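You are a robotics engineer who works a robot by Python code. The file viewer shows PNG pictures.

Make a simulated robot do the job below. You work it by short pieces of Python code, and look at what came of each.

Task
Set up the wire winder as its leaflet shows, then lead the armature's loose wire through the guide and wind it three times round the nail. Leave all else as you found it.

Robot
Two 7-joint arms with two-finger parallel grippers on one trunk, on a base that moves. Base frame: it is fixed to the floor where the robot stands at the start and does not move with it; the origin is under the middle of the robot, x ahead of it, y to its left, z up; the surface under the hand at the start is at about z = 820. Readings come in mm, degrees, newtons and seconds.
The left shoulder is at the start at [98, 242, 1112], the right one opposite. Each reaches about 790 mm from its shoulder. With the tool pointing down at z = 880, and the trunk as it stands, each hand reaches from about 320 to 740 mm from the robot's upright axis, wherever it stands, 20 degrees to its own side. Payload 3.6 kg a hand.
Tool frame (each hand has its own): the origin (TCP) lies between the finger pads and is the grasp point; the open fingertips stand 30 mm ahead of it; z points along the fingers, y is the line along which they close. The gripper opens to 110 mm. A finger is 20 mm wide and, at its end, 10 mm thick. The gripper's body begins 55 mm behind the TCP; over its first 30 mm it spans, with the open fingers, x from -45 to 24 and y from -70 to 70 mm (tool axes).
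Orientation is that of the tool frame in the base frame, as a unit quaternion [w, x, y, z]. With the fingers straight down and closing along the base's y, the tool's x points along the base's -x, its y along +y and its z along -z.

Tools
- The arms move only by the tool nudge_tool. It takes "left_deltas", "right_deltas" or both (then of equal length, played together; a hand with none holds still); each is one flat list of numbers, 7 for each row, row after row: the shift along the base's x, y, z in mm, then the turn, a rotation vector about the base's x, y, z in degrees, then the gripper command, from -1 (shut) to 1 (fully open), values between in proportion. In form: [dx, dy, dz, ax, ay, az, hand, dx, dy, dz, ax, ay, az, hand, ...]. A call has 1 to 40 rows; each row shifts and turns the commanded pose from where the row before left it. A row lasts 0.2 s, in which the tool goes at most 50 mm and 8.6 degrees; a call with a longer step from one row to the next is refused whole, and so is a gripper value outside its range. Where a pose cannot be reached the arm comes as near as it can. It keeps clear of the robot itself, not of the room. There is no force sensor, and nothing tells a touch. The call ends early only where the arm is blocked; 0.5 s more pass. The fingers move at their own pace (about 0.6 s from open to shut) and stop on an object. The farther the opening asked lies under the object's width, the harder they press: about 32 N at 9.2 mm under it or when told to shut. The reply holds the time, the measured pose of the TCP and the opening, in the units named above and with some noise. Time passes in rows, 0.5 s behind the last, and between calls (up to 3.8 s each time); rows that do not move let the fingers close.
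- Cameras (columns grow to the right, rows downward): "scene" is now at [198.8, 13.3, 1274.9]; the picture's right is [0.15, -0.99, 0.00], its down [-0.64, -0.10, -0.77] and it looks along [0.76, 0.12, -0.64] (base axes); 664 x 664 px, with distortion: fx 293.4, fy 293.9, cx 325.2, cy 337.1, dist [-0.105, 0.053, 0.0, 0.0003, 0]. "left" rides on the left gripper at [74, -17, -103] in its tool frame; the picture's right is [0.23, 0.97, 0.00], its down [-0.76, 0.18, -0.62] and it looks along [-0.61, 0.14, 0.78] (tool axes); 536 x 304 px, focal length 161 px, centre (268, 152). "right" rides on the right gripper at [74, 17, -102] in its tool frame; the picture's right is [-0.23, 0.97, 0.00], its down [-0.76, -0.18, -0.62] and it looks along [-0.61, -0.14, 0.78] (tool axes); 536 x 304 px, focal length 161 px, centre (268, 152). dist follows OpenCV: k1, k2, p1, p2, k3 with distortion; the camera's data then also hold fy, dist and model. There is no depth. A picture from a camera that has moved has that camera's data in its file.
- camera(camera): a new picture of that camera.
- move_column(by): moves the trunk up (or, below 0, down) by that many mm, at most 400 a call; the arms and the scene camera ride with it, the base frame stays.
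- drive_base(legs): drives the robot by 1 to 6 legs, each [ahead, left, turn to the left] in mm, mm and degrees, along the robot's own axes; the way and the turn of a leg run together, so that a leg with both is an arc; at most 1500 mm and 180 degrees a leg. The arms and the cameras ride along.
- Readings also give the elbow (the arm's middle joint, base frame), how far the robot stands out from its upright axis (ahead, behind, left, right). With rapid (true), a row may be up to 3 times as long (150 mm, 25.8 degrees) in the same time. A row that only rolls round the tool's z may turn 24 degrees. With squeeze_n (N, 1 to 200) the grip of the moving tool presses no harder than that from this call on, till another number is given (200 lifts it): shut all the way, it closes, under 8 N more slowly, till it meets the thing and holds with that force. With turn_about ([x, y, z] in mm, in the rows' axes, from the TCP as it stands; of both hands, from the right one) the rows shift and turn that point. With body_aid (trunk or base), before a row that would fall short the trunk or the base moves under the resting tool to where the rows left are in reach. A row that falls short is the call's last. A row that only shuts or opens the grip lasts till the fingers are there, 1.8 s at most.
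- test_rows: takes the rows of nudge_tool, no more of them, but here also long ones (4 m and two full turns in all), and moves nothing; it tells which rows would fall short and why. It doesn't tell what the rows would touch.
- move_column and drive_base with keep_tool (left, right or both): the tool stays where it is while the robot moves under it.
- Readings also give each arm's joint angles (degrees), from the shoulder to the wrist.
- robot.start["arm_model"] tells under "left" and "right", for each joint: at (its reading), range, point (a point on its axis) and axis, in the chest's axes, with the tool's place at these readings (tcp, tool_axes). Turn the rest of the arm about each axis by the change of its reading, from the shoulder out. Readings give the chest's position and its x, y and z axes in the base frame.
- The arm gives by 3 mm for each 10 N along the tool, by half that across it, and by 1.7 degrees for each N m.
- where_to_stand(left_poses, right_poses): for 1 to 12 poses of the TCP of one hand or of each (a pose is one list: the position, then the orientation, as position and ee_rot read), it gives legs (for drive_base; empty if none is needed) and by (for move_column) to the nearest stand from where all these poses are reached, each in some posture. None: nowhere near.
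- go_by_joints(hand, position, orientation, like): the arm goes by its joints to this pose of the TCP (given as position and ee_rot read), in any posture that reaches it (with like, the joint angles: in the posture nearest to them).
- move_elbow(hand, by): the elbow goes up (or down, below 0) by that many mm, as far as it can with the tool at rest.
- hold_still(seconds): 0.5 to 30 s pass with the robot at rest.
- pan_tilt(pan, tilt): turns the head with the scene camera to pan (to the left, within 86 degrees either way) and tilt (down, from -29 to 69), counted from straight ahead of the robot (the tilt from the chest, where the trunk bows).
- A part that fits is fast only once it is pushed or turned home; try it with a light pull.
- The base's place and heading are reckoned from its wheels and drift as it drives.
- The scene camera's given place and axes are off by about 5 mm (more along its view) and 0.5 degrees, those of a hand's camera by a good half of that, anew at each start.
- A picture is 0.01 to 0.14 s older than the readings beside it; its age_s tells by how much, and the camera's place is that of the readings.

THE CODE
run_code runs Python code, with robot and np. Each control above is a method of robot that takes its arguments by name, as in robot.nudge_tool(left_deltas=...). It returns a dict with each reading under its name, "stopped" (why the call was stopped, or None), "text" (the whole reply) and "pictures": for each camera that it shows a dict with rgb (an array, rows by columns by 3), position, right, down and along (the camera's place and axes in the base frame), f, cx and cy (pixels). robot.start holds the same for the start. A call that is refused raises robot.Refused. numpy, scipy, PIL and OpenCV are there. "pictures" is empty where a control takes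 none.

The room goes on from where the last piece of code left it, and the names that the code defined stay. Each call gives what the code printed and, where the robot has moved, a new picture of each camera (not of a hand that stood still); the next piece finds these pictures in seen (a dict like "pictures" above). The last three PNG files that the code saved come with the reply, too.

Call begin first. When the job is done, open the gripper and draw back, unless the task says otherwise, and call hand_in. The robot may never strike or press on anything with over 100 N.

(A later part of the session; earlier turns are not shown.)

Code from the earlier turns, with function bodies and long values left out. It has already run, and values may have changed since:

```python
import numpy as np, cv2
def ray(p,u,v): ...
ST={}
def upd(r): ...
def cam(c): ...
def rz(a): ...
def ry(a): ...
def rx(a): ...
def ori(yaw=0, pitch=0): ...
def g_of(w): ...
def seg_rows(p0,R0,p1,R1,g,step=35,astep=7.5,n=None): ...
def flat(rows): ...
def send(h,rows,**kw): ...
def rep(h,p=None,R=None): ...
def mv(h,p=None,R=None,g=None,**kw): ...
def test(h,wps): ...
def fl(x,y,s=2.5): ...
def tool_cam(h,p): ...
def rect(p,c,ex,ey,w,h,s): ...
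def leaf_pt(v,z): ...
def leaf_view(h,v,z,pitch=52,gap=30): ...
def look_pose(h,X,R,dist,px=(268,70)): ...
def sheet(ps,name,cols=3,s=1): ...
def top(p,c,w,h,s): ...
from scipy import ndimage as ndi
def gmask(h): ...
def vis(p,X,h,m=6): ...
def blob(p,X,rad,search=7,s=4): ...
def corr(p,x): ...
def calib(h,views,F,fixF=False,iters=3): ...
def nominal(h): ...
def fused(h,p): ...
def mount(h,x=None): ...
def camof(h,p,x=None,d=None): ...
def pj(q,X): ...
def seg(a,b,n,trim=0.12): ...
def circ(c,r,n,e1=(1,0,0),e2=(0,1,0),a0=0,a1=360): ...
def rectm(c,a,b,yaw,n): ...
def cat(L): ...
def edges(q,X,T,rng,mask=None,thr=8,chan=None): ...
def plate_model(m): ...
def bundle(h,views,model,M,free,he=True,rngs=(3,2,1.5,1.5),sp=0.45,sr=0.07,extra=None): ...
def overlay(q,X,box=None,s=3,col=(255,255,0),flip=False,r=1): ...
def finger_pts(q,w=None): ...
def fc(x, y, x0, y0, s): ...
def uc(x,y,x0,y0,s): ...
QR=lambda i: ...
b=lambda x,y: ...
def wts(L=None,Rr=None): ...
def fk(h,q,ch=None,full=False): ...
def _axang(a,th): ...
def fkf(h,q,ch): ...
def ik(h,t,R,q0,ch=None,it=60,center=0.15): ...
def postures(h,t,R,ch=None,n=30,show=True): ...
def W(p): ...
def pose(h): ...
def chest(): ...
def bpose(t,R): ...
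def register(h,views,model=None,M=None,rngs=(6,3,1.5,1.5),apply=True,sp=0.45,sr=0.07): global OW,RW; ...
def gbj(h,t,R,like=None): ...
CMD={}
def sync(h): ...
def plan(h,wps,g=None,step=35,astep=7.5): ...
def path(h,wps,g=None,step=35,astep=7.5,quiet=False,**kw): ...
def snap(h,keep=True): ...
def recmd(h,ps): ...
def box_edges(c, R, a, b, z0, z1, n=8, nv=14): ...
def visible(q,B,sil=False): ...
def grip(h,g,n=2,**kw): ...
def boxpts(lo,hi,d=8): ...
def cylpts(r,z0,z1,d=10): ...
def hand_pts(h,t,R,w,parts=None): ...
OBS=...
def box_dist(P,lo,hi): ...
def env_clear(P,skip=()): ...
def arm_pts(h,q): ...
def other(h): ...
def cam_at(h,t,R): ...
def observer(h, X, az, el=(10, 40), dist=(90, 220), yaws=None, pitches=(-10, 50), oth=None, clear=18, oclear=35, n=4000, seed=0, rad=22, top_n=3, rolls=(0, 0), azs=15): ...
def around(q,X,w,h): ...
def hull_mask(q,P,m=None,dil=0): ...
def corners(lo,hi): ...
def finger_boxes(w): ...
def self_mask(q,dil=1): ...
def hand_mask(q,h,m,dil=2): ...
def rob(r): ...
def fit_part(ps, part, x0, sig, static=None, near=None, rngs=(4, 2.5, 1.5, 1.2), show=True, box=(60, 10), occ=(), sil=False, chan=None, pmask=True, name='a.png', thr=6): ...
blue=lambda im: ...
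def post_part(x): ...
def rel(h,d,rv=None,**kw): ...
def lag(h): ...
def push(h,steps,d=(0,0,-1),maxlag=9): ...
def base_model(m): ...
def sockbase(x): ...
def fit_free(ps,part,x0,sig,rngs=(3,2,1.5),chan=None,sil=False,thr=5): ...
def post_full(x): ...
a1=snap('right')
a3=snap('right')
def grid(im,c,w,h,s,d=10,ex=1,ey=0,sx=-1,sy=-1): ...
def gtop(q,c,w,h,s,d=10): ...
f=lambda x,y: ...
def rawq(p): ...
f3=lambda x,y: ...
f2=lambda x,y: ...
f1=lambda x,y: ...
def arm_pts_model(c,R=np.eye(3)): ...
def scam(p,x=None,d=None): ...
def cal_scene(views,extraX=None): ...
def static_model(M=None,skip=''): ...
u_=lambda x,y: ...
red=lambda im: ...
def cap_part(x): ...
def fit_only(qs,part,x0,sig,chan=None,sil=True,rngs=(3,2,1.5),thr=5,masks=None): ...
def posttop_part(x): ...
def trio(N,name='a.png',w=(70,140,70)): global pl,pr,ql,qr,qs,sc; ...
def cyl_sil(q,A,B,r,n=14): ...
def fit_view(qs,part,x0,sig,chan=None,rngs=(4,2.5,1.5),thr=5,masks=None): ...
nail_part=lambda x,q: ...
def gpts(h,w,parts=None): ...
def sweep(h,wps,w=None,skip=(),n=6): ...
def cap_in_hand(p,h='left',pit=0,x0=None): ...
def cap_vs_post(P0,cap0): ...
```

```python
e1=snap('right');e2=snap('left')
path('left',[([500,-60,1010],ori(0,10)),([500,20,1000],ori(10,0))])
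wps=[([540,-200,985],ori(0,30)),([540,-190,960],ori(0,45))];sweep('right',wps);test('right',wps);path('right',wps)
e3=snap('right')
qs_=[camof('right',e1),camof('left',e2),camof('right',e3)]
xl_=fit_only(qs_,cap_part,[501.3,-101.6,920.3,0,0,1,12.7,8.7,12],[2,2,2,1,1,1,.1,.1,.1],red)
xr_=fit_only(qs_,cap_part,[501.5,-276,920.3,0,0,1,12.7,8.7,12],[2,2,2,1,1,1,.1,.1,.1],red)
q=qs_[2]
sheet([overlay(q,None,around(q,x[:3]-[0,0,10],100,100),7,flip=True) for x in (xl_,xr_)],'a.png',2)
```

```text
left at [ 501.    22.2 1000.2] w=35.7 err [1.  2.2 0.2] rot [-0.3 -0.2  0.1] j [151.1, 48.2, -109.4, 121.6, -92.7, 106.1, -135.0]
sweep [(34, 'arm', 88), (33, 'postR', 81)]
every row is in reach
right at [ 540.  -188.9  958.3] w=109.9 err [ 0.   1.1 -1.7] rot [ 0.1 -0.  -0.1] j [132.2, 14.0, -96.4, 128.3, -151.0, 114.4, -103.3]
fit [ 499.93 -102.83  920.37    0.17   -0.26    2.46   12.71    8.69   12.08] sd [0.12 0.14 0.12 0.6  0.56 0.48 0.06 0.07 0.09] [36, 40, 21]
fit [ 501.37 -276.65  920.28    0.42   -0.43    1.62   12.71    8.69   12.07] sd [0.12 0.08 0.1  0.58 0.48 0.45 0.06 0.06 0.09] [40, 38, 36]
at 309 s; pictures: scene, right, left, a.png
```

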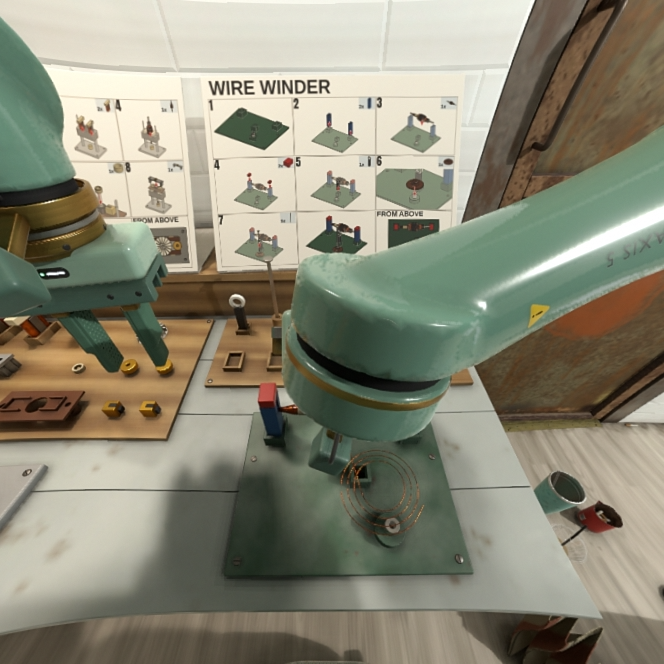

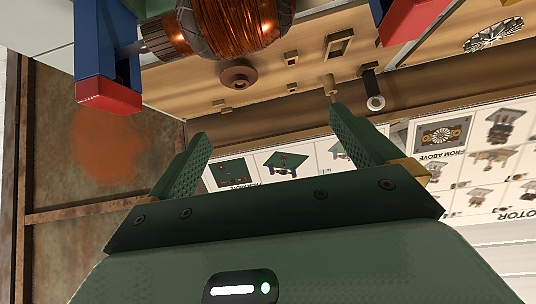

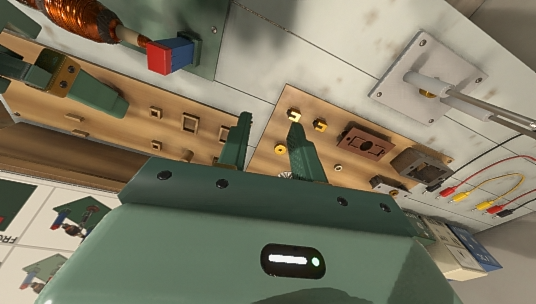

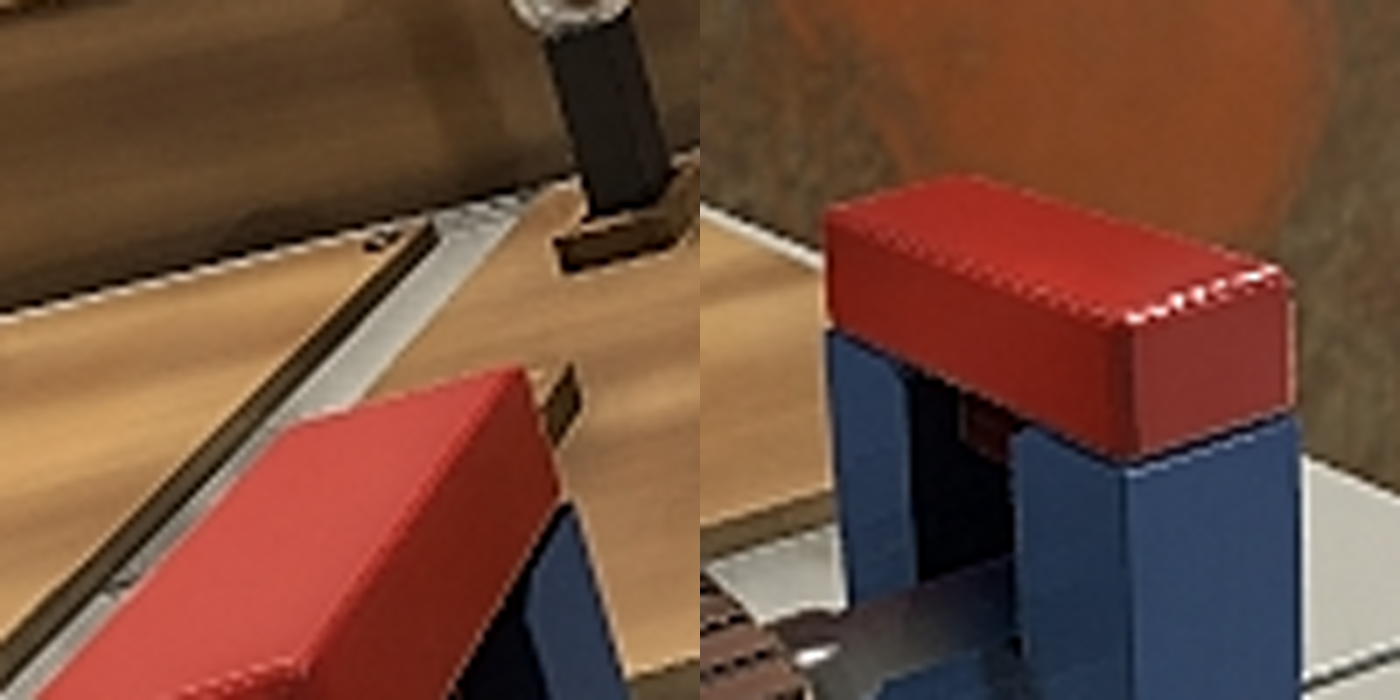

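```python
wps=[([520,-220,1000],ori(-10,20)),([470,-260,965],ori(-20,10))];sweep('right',wps);path('right',wps)
w1=snap('right')
wps=[([440,-310,965],ori(-20,0)),([430,-340,950],ori(-110,0)),([430,-350,935],ori(-190,10))];sweep('right',wps);test('right',wps);path('right',wps)
w2=snap('right')
wps=[([470,-60,960],ori(0,0)),([455,-90,960],ori(-10,10))];sweep('left',wps);test('left',wps);path('left',wps)
w3=snap('left');sc=cam('scene')
sheet([p['rgb'][:200] for p in (w1,w2,w3)],'a.png',1,2.6)
```

```text
sweep [(31, 'postR', 84), (25, 'arm', 104)]
right at [ 470.8 -260.6  964.3] w=109.9 err [ 0.8 -0.6 -0.7] rot [-0.1  0.2 -0.2] j [122.8, 27.5, -80.4, 127.1, -121.3, 124.4, -103.3]
sweep [(23, 'postR', 150), (6, 'postR', 175), (37, 'postR', 202)]
every row is in reach
right at [ 431.1 -350.5  936.1] w=109.9 err [ 1.1 -0.5  1.1] rot [-0.   0.  -0.1] j [98.2, 45.1, -58.6, 133.7, -123.6, 143.2, 46.3]
sweep [(11, 'postL', 159), (13, 'postL', 129)]
every row is in reach
left at [452.8 -88.5 959.2] w=35.7 err [-2.2  1.5 -0.8] rot [ 0.2 -0.1 -0.1] j [145.6, 30.2, -100.4, 132.9, -96.6, 90.2, -117.9]
at 318 s; pictures: scene, right, left, a.png
```

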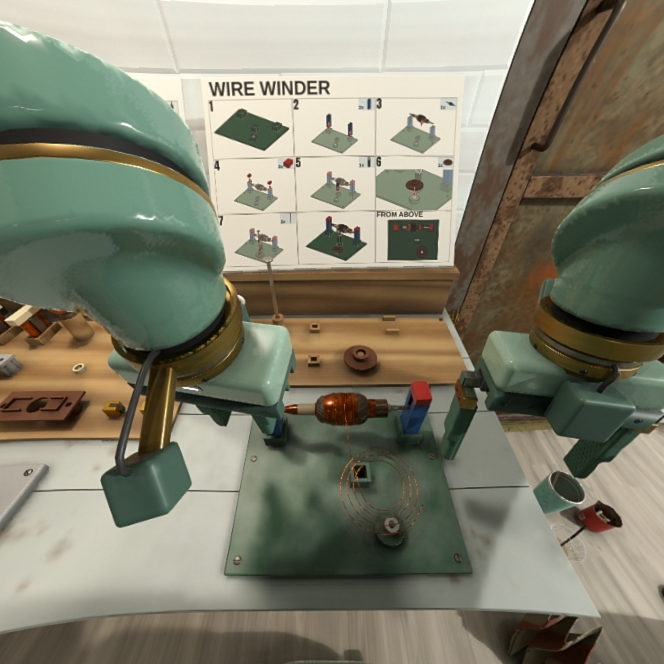

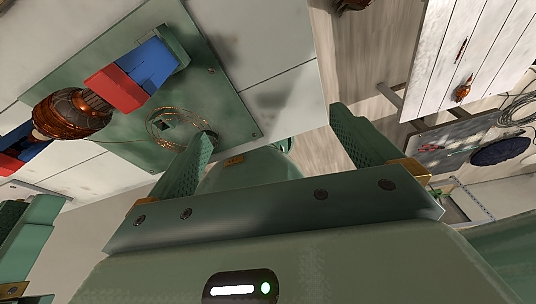

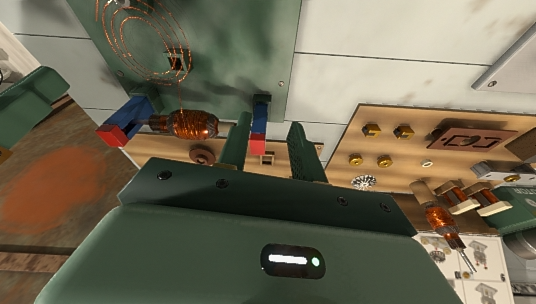

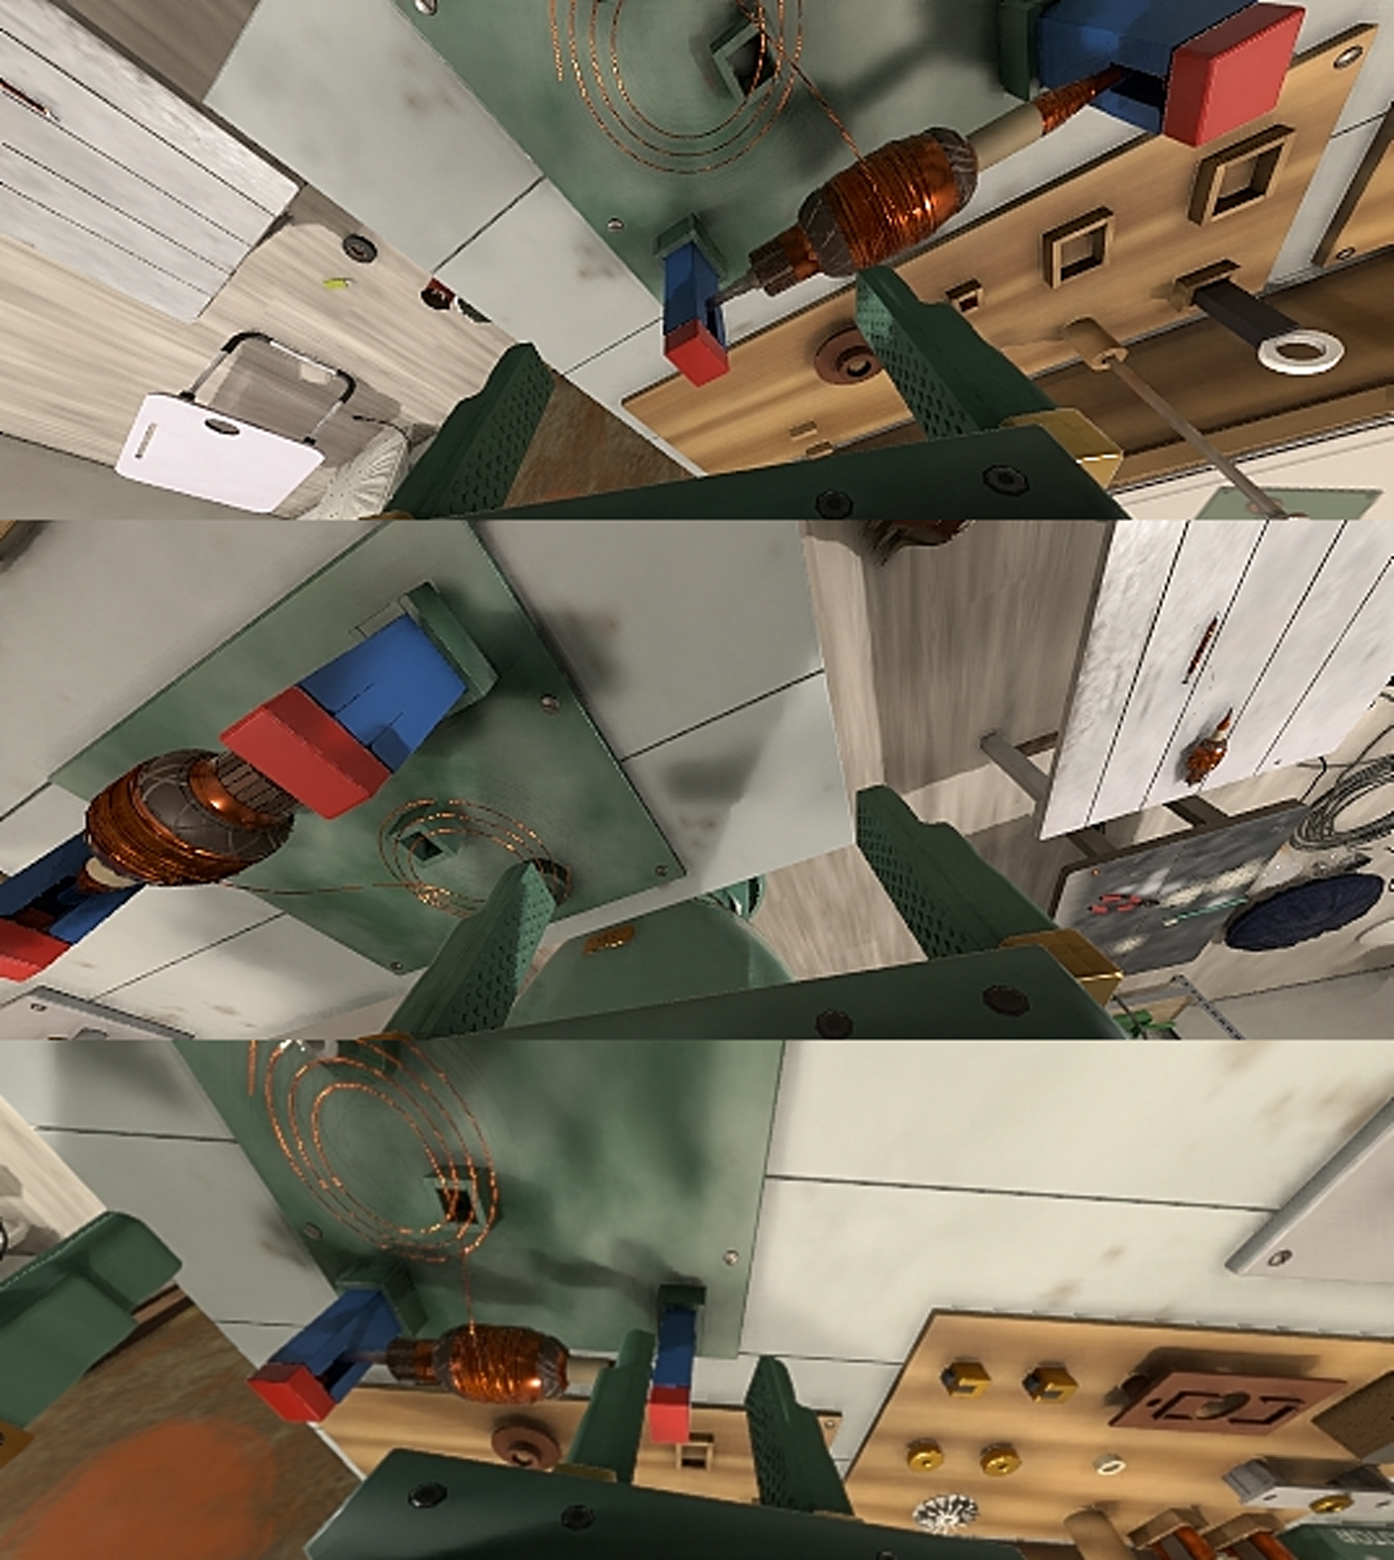

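```python
def go(h,wps,g=None,clear=10,oclear=15,skip=(),**kw):
    w=ST[h+'_grip_width'] if g is None else max(ST[h+'_grip_width'],(g+1)*55)
    o=sweep(h,wps,w,skip)
    if min(x[0] for x in o)<clear or min(x[2] for x in o)<oclear: raise RuntimeError('too close '+str(o))
    rows,p,R=plan(h,wps,None,1000,90);r=robot.test_rows(**{h+'_deltas':flat(rows)})
    if 'every row' not in r['text']: raise RuntimeError(r['text'])
    return path(h,wps,g,**kw)
c=[640,-325,828.6]
sheet([gtop(camof('right',p),c,110,130,7) for p in (a1,a3)],'a.png',2)
c=[430,-230,850]
sheet([gtop(q,c,110,130,5) for q in (camof('right',w1),camof('left',w3),scam(sc))],'b.png',3)
```

```text
at 318 s; pictures: a.png, b.png
```

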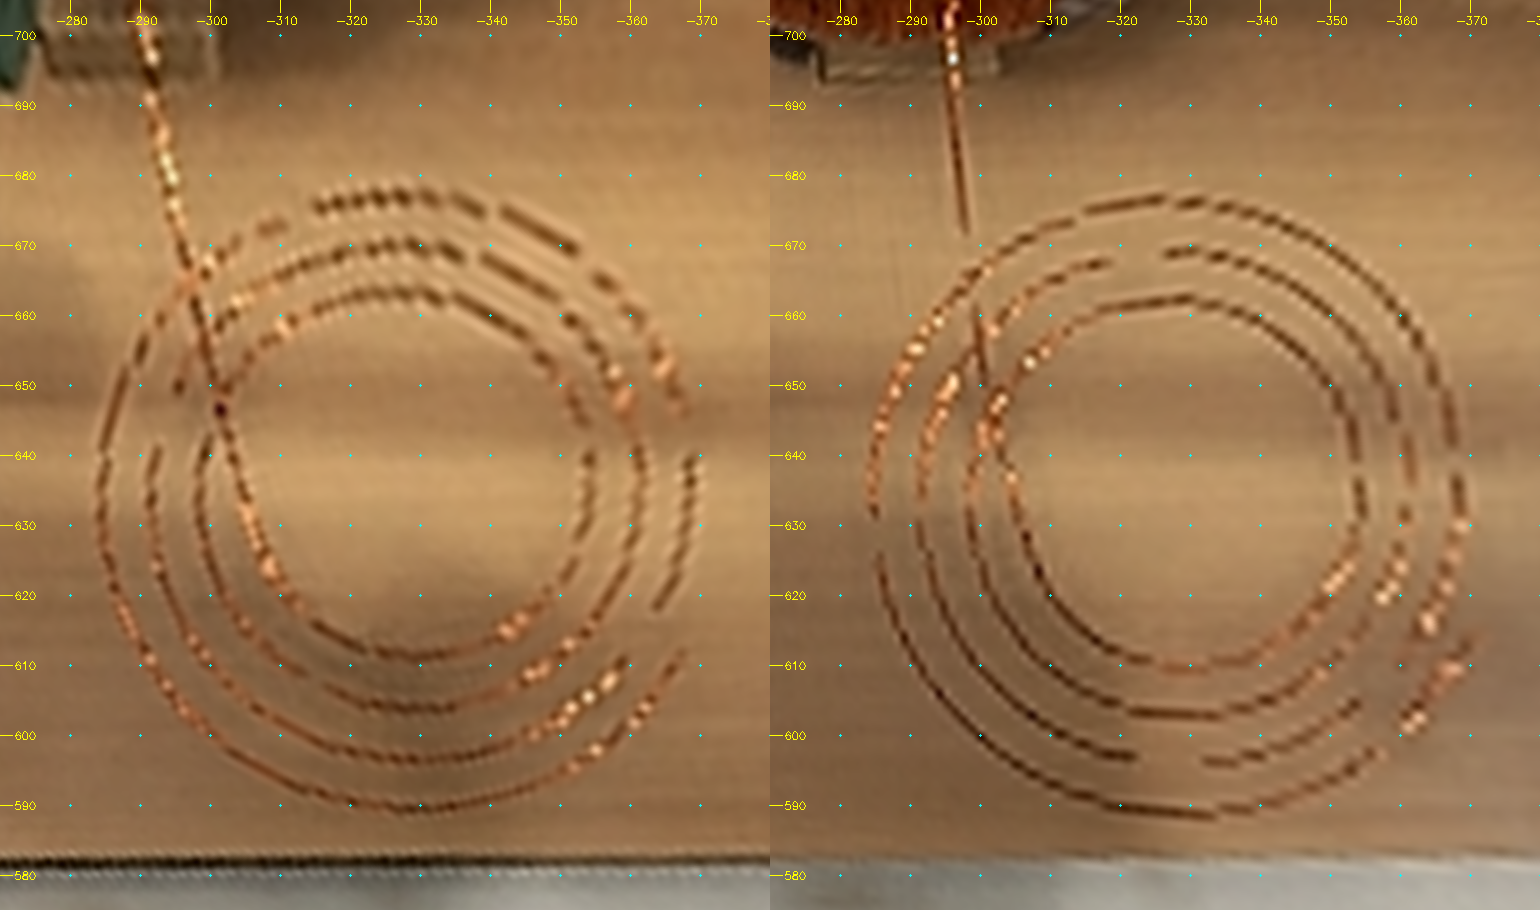

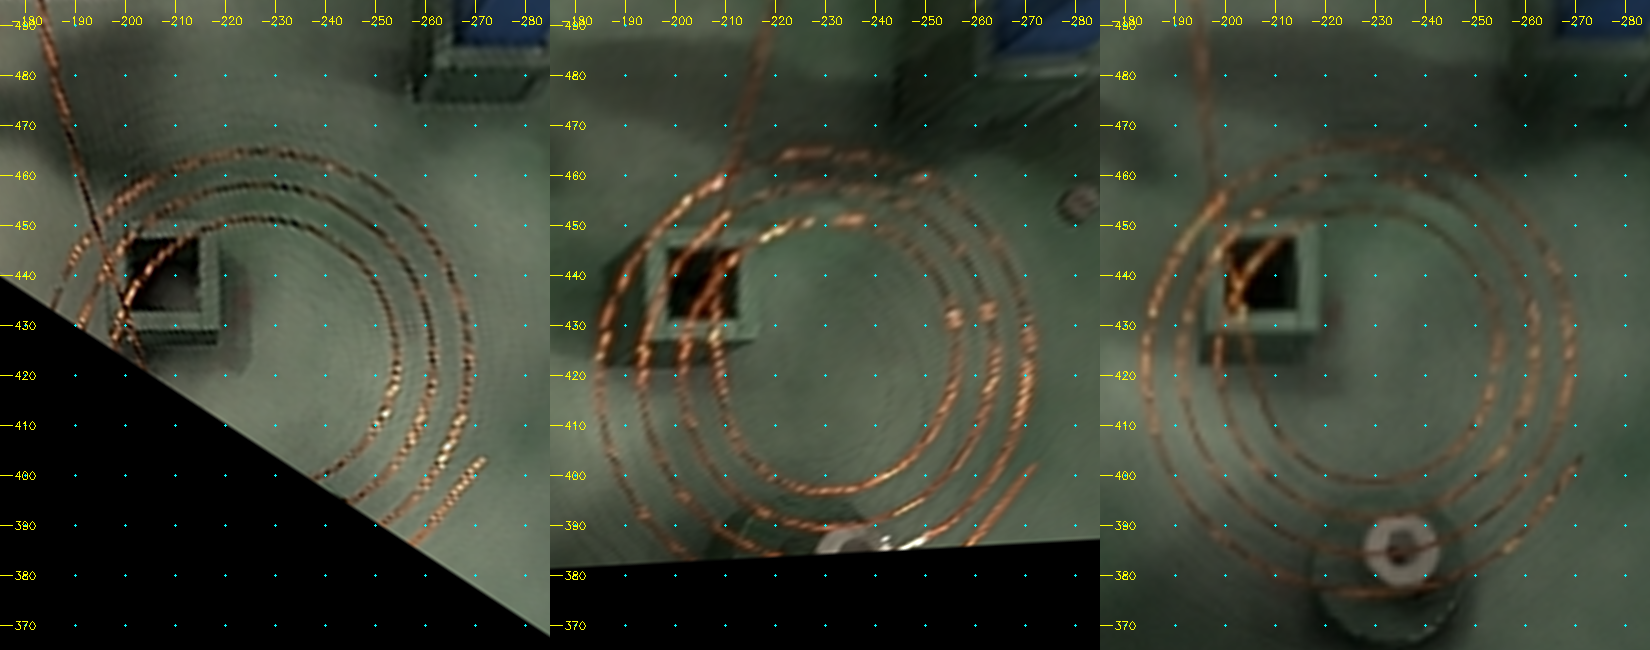

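```python
import scipy.sparse as sp, scipy.sparse.linalg as spl
from scipy.interpolate import splprep,splev
def resample(P_,d=4.,n=None):
    s=np.r_[0,np.cumsum(np.linalg.norm(np.diff(P_,axis=0),axis=1))];n=n or int(round(s[-1]/d))+1
    t=np.linspace(0,s[-1],n);return np.stack([np.interp(t,s,P_[:,k]) for k in range(P_.shape[1])],1)
def smooth_curve(P_,d=4.):
    P_=np.array(P_,float);tck,u=splprep(P_.T,s=0,k=min(3,len(P_)-1));return resample(np.array(splev(np.linspace(0,1,800),tck)).T,d)
def clen(P_): return np.linalg.norm(np.diff(P_,axis=0),axis=1).sum()
def ridge(q):
    if 'ridge' in q: return q['ridge']
    im=q['rgb'].astype(np.float32);c=(im[...,0]-im[...,1])/(cv2.GaussianBlur(im.mean(2),(0,0),3)+35)
    g=cv2.GaussianBlur(c,(0,0),0.8);r=g-cv2.morphologyEx(g,cv2.MORPH_OPEN,cv2.getStructuringElement(cv2.MORPH_ELLIPSE,(7,7)))
    q['ridge']=r;return r
def view_mask(q,extra=()):
    H,Wd=q['rgb'].shape[:2];m=self_mask(q,1) if 'h' in q else np.zeros((H,Wd),np.uint8)
    for O in extra: m=hull_mask(q,O,m,1)
    return m
def snake(qs,P0,rngs=(3,2.5,2,1.5),masks=None,ws=1.2,wp=0.03,wl=1.5,thr=0.035,free_len=False):
    P_=P0.copy();n=len(P_);d=clen(P0)/(n-1);masks=masks or [view_mask(q) for q in qs]
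    D3=sp.kron(sp.diags([-1,3,-3,1],[0,1,2,3],shape=(n-3,n)),sp.eye(3));D2=sp.kron(sp.diags([1,-2,1],[0,1,2],shape=(n-2,n)),sp.eye(3))
    for rng in rngs:
        T=np.gradient(P_,axis=0);T/=np.linalg.norm(T,axis=1,keepdims=True);A=[];b_=[];cnt=np.zeros(n)
        for q,m in zip(qs,masks):
            u=pj(q,P_);t=pj(q,P_+T)-u;tl=np.linalg.norm(t,axis=1,keepdims=True);t/=tl+1e-9;nn=np.stack([-t[:,1],t[:,0]],1);R_=ridge(q);H,Wd=R_.shape
            s=np.arange(-rng-.5,rng+.51,0.25);pr_=0
            for k in(-2,-1,0,1,2):
                G=u[:,None]+s[None,:,None]*nn[:,None]+k*t[:,None];pr_=pr_+ndi.map_coordinates(R_,[G[...,1],G[...,0]],order=1)/5
            j=(pr_*np.exp(-.5*(s/rng/1.3)**2)).argmax(1);i=np.arange(n)
            for _ in range(2): j=np.clip(j,1,len(s)-2);j=j+(pr_[i,j+1]>pr_[i,j])-(pr_[i,j-1]>pr_[i,j])*(pr_[i,j+1]<=pr_[i,j])
            j=np.clip(j,0,len(s)-1);off=s[j];ok=(pr_[i,j]>thr)&(abs(off)<=rng)&(u[:,0]>2)&(u[:,0]<Wd-3)&(u[:,1]>2)&(u[:,1]<H-3)&((P_-q['position'])@q['along']>20)
            ok&=m[np.clip(u[:,1].astype(int),0,H-1),np.clip(u[:,0].astype(int),0,Wd-1)]==0
            J=np.stack([((pj(q,P_+e_*0.1)-u)*nn).sum(1)/0.1 for e_ in np.eye(3)],1);w=ok/0.6/np.sqrt(1+(off/max(1,rng/2))**2);cnt+=ok
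            A.append(sp.csr_matrix(((J*w[:,None]).ravel(),(np.repeat(i,3),np.arange(3*n))),shape=(n,3*n)));b_.append(off*w)
        E=np.diff(P_,axis=0);L=np.linalg.norm(E,axis=1);E/=L[:,None];i=np.repeat(np.arange(n-1),3);c_=np.arange(3*(n-1))
        A.append(wl*(sp.csr_matrix((E.ravel(),(i,c_+3)),shape=(n-1,3*n))-sp.csr_matrix((E.ravel(),(i,c_)),shape=(n-1,3*n))));b_.append(wl*((L.mean() if free_len else d)-L))
        k3=ws*4*(4/d)**2
        A+=[k3*D3,ws*(4/d)*D2,wp*sp.eye(3*n)];b_+=[-k3*(D3@P_.ravel()),np.zeros(3*(n-2)),np.zeros(3*n)]
        A=sp.vstack(A).tocsr();b_=np.concatenate(b_);P_=P_+spl.spsolve((A.T@A).tocsc(),A.T@b_).reshape(n,3)
    return P_,cnt
th=np.radians(np.arange(100,100+360*3.4-17,6.));r_=22.6+7*(th-th[0])/2/np.pi
S0_=np.stack([423+r_*np.cos(th),-228+r_*np.sin(th),np.full(len(th),851.)],1)
lead=smooth_curve([[487,-192.3,902.5],[470,-194,883],[450,-197.5,864],[433,-202,854],S0_[0]])
W0=resample(np.vstack([lead[:-1],S0_]))
armocc=[arm_pts_model([500.8,-188.8,888],rz(.35))[24:120]]
wq=[camof('right',w1),camof('right',w2),camof('left',w3),scam(sc)]
WR,cnt=snake(wq,W0,(2.5,2.5,2,2,1.5,1.5),[view_mask(q,armocc) for q in wq])
print(clen(WR),WR[:24:2],WR[-12::2],cnt.mean())
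def wshow(qs,P_,name='a.png',cols=2,size=(800,600),pad=25,step=1,ctr=None):
    ims=[]
    for q in qs:
        H,Wd=q['rgb'].shape[:2];C=P_ if ctr is None else np.atleast_2d(ctr);C=C[(C-q['position'])@q['along']>20];u=pj(q,C) if len(C) else np.zeros((0,2));u=u[(u[:,0]>0)&(u[:,0]<Wd)&(u[:,1]>0)&(u[:,1]<H)]
        if len(u)==0: u=np.array([[0,0],[Wd,H]])
        lo=u.min(0)-pad;hi=u.max(0)+pad;s=min(size[0]/(hi[0]-lo[0]),size[1]/(hi[1]-lo[1]));w=min(int(size[0]/s),Wd);h_=min(int(size[1]/s),H);c=(lo+hi)/2
        x0=int(np.clip(c[0]-w/2,0,Wd-w));y0=int(np.clip(c[1]-h_/2,0,H-h_));im=overlay(q,None if P_ is None else P_[::step],(x0,y0,x0+w,y0+h_),s,col=(0,255,255))
        o=np.zeros((size[1],size[0],3),np.uint8);im=im[:size[1],:size[0]];o[:im.shape[0],:im.shape[1]]=im;ims.append(o);q['crop']=(x0,y0,s)
    sheet(ims,name,cols)
wshow(wq,WR)
```

```text
810.0303773481545 [[ 486.85 -193.02  899.79]
 [ 481.08 -192.    894.33]
 [ 475.02 -191.64  889.16]
 [ 468.72 -191.95  884.3 ]
 [ 462.25 -192.93  879.75]
 [ 455.67 -194.47  875.52]
 [ 448.98 -196.32  871.55]
 [ 442.13 -198.09  867.79]
 [ 435.13 -199.81  864.26]
 [ 428.   -201.59  860.95]
 [ 420.83 -203.72  857.88]
 [ 413.8  -206.5   855.05]] [[ 379.13 -217.71  845.11]
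 [ 377.52 -225.48  846.07]
 [ 377.29 -233.36  847.49]
 [ 378.38 -241.14  849.07]
 [ 380.86 -248.54  850.51]
 [ 384.92 -255.25  851.67]] 2.735294117647059
at 318 s; pictures: a.png
```

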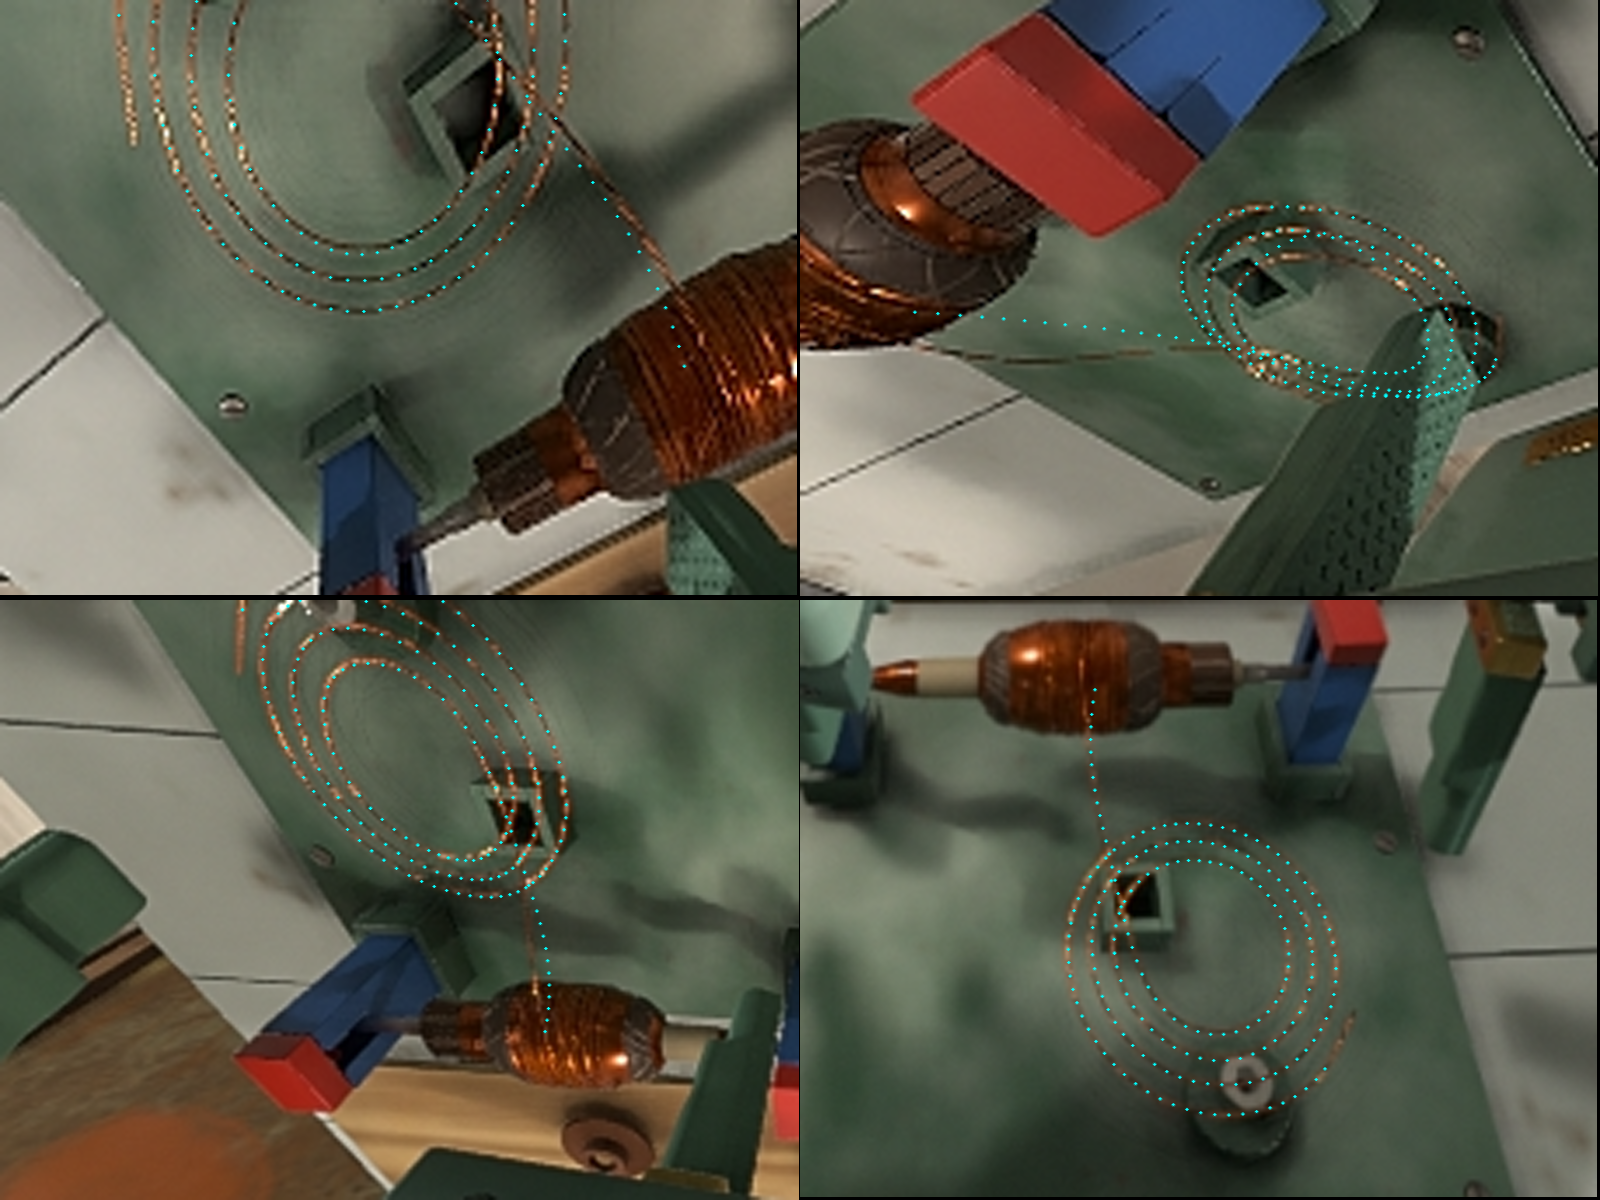

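```python
def cpx(q,x,y,cols=2,size=(800,600)):
    x0,y0,s=q['crop'];return uc(x%size[0],y%size[1],x0,y0,s)
def onplane(q,uv_,n,d):
    o,r=ray(q,*uv_);n=np.array(n,float);return o+r*(d-o@n)/(r@n)
L_=[onplane(wq[1],cpx(wq[1],x,y),[0,1,0],v) for (x,y),v in zip([(915,345),(1000,360),(1080,358),(1150,352),(1230,352)],[-192.5,-193,-194,-195,-197])]
print(np.array(L_))
lead=smooth_curve([[500,-192.3,908.5]]+L_+[WR[22]])
endx=smooth_curve([WR[-4],WR[-1],[394,-265,851.5],[403.5,-271.5,851]])
W0=resample(np.vstack([lead[:-1],WR[22:-4],endx]))
WR,cnt=snake(wq,W0,(3,2.5,2,2,1.5,1.5),[view_mask(q,armocc) for q in wq])
print(clen(WR),WR[:28:2],WR[-12::2],cnt.mean());wshow(wq,WR)
```

```text
[[ 482.78 -192.5   905.92]
 [ 470.53 -193.    899.5 ]
 [ 459.12 -194.    888.88]
 [ 447.82 -195.    876.7 ]
 [ 431.44 -197.    862.38]]
844.493909105601 [[ 500.49 -187.43  906.92]
 [ 492.49 -187.96  906.4 ]
 [ 484.73 -188.61  904.83]
 [ 477.31 -189.4   902.18]
 [ 470.42 -190.31  898.46]
 [ 464.19 -191.32  893.71]
 [ 458.57 -192.43  888.2 ]
 [ 453.27 -193.66  882.33]
 [ 448.02 -195.06  876.47]
 [ 442.59 -196.76  870.94]
 [ 436.71 -198.83  866.08]
 [ 430.22 -200.9   862.04]
 [ 423.19 -202.99  858.8 ]
 [ 416.02 -205.5   856.02]] [[ 377.36 -235.06  847.93]
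 [ 378.81 -242.74  849.39]
 [ 381.65 -249.97  850.65]
 [ 385.91 -256.39  851.53]
 [ 391.49 -261.85  852.02]
 [ 397.84 -266.71  852.28]] 2.869158878504673
at 318 s; pictures: a.png
```

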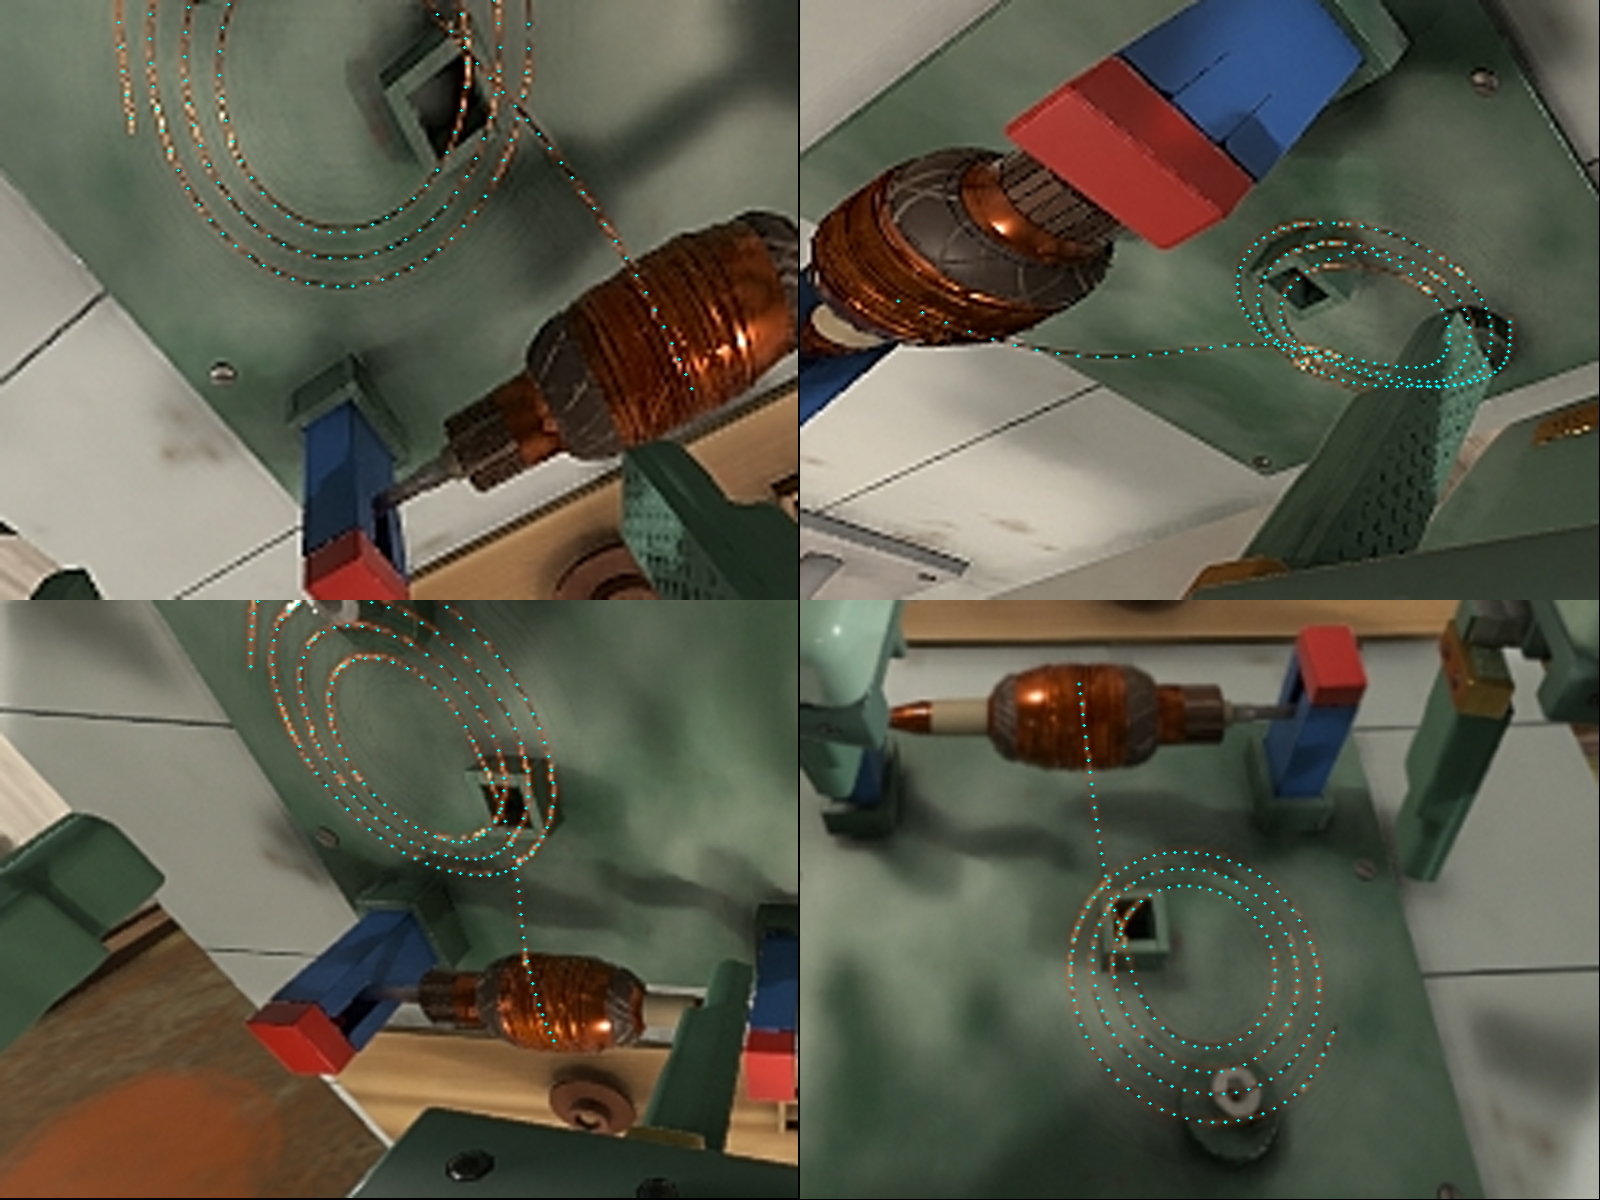

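```python
go('left',[([440,0,985],ori(0,5))])
GP=np.array([450,-194.5,894.])
go('right',[([420,-360,985],None),([420,-330,990],ori(-90)),([440,-240,990],ori(0)),([450,-194.5,975],ori(15))],clear=12)
go('right',[([450,-194.5,935],None)],g=g_of(26),skip=('postL','postR'),clear=-30) if 0 else None
grip('right',g_of(26),2)
go('right',[([450,-194.5,925],None)],step=15)
p=snap('right');q=camof('right',p);wshow([q],WR,size=(1200,800),cols=1,ctr=WR[:30],pad=40)
print(q['t']-CMD['right'][0])
```

```text
sweep [(27, 'postL', 145)]
left at [438.6   1.1 985.9] w=35.7 err [-1.4  1.1  0.9] rot [-0. -0.  0.] j [152.4, 49.0, -103.8, 137.2, -91.5, 100.3, -127.1]
sweep [(40, 'postR', 222), (51, 'postR', 158), (38, 'postR', 105), (28, 'postR', 62)]
right at [ 451.6 -193.7  975.7] w=109.9 err [1.6 0.8 0.7] rot [-0.  -0.1 -0. ] j [126.6, 17.1, -81.9, 117.0, -106.0, 114.7, -131.5]
right width 26.5
sweep [(14, 'arm', 63)]
right at [ 451.1 -191.9  926.7] w=26.5 err [1.1 2.6 1.7] rot [-0.1  0.   0.1] j [121.2, 16.9, -86.3, 120.3, -110.5, 109.7, -127.1]
[1.05 2.38 1.02]
at 328 s; pictures: scene, right, left, a.png
```

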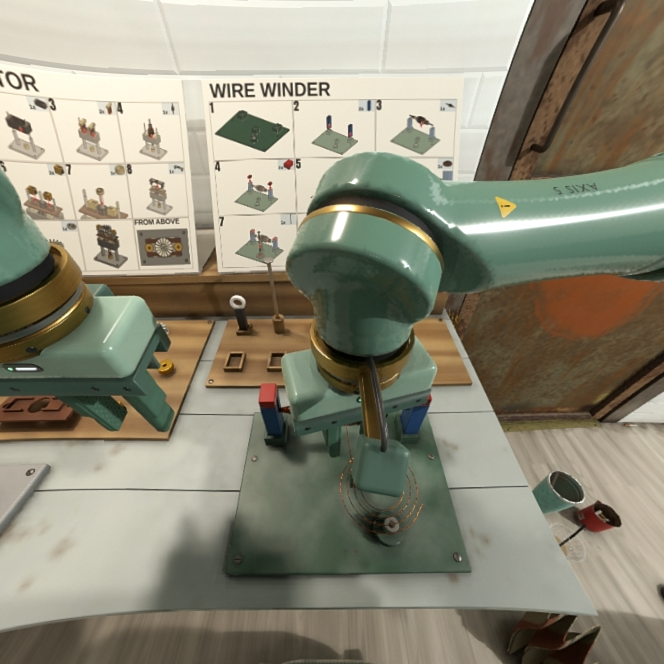

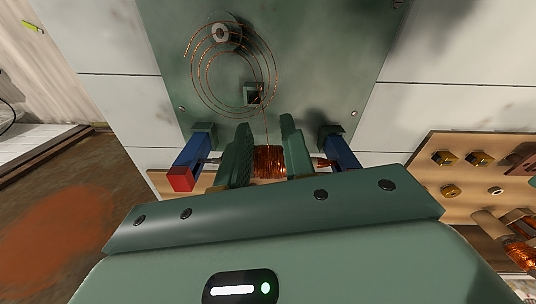

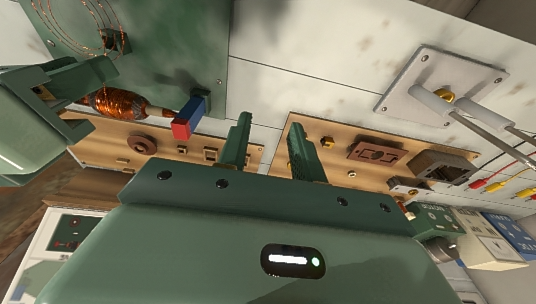

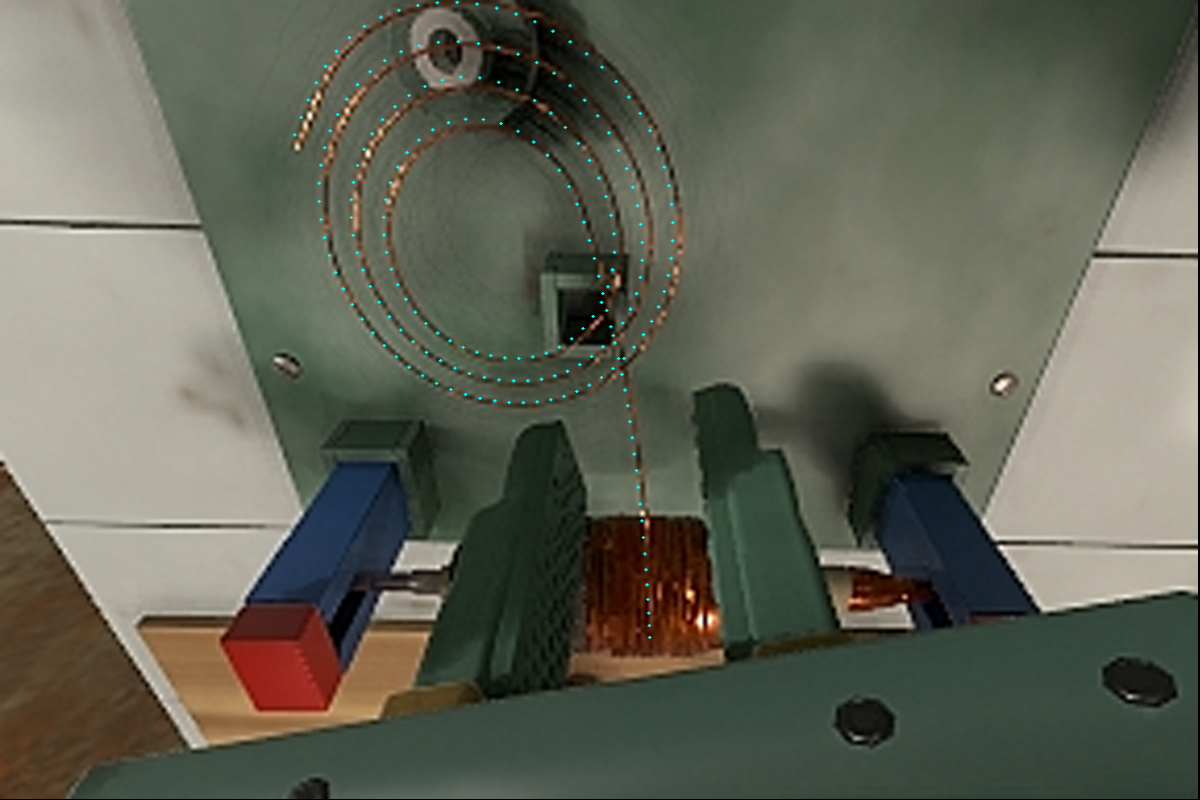

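```python
CMD['right']=(CMD['right'][0]+[0.8,1.8,0.8],CMD['right'][1])
go('right',[([450,-194.7,894.5],None)],step=10,clear=8)
grip('right',g_of(8),1);grip('right',-1,3)
p0_=snap('right')
mv('right',[448,-194.7,918],step=5)
p1_=snap('right');sc=cam('scene');pl=snap('left')
wshow([camof('right',p0_),camof('right',p1_),scam(sc),camof('left',pl)],None,ctr=WR+[0,0,15],pad=25)
```

```text
sweep [(12, 'arm', 68)]
right at [ 450.  -196.3  894.4] w=26.5 err [ 0.  -1.6 -0.1] rot [-0.1  0.   0.1] j [118.0, 17.5, -89.3, 122.2, -113.8, 106.8, -124.8]
right width 8.9
right width 0.0
right at [ 449.  -194.1  917.8] w=0.0 err [ 1.   0.6 -0.2] rot [-0.1  0.   0.1] j [119.8, 17.4, -86.4, 121.4, -111.8, 109.7, -126.5]
at 333 s; pictures: scene, right, a.png
```

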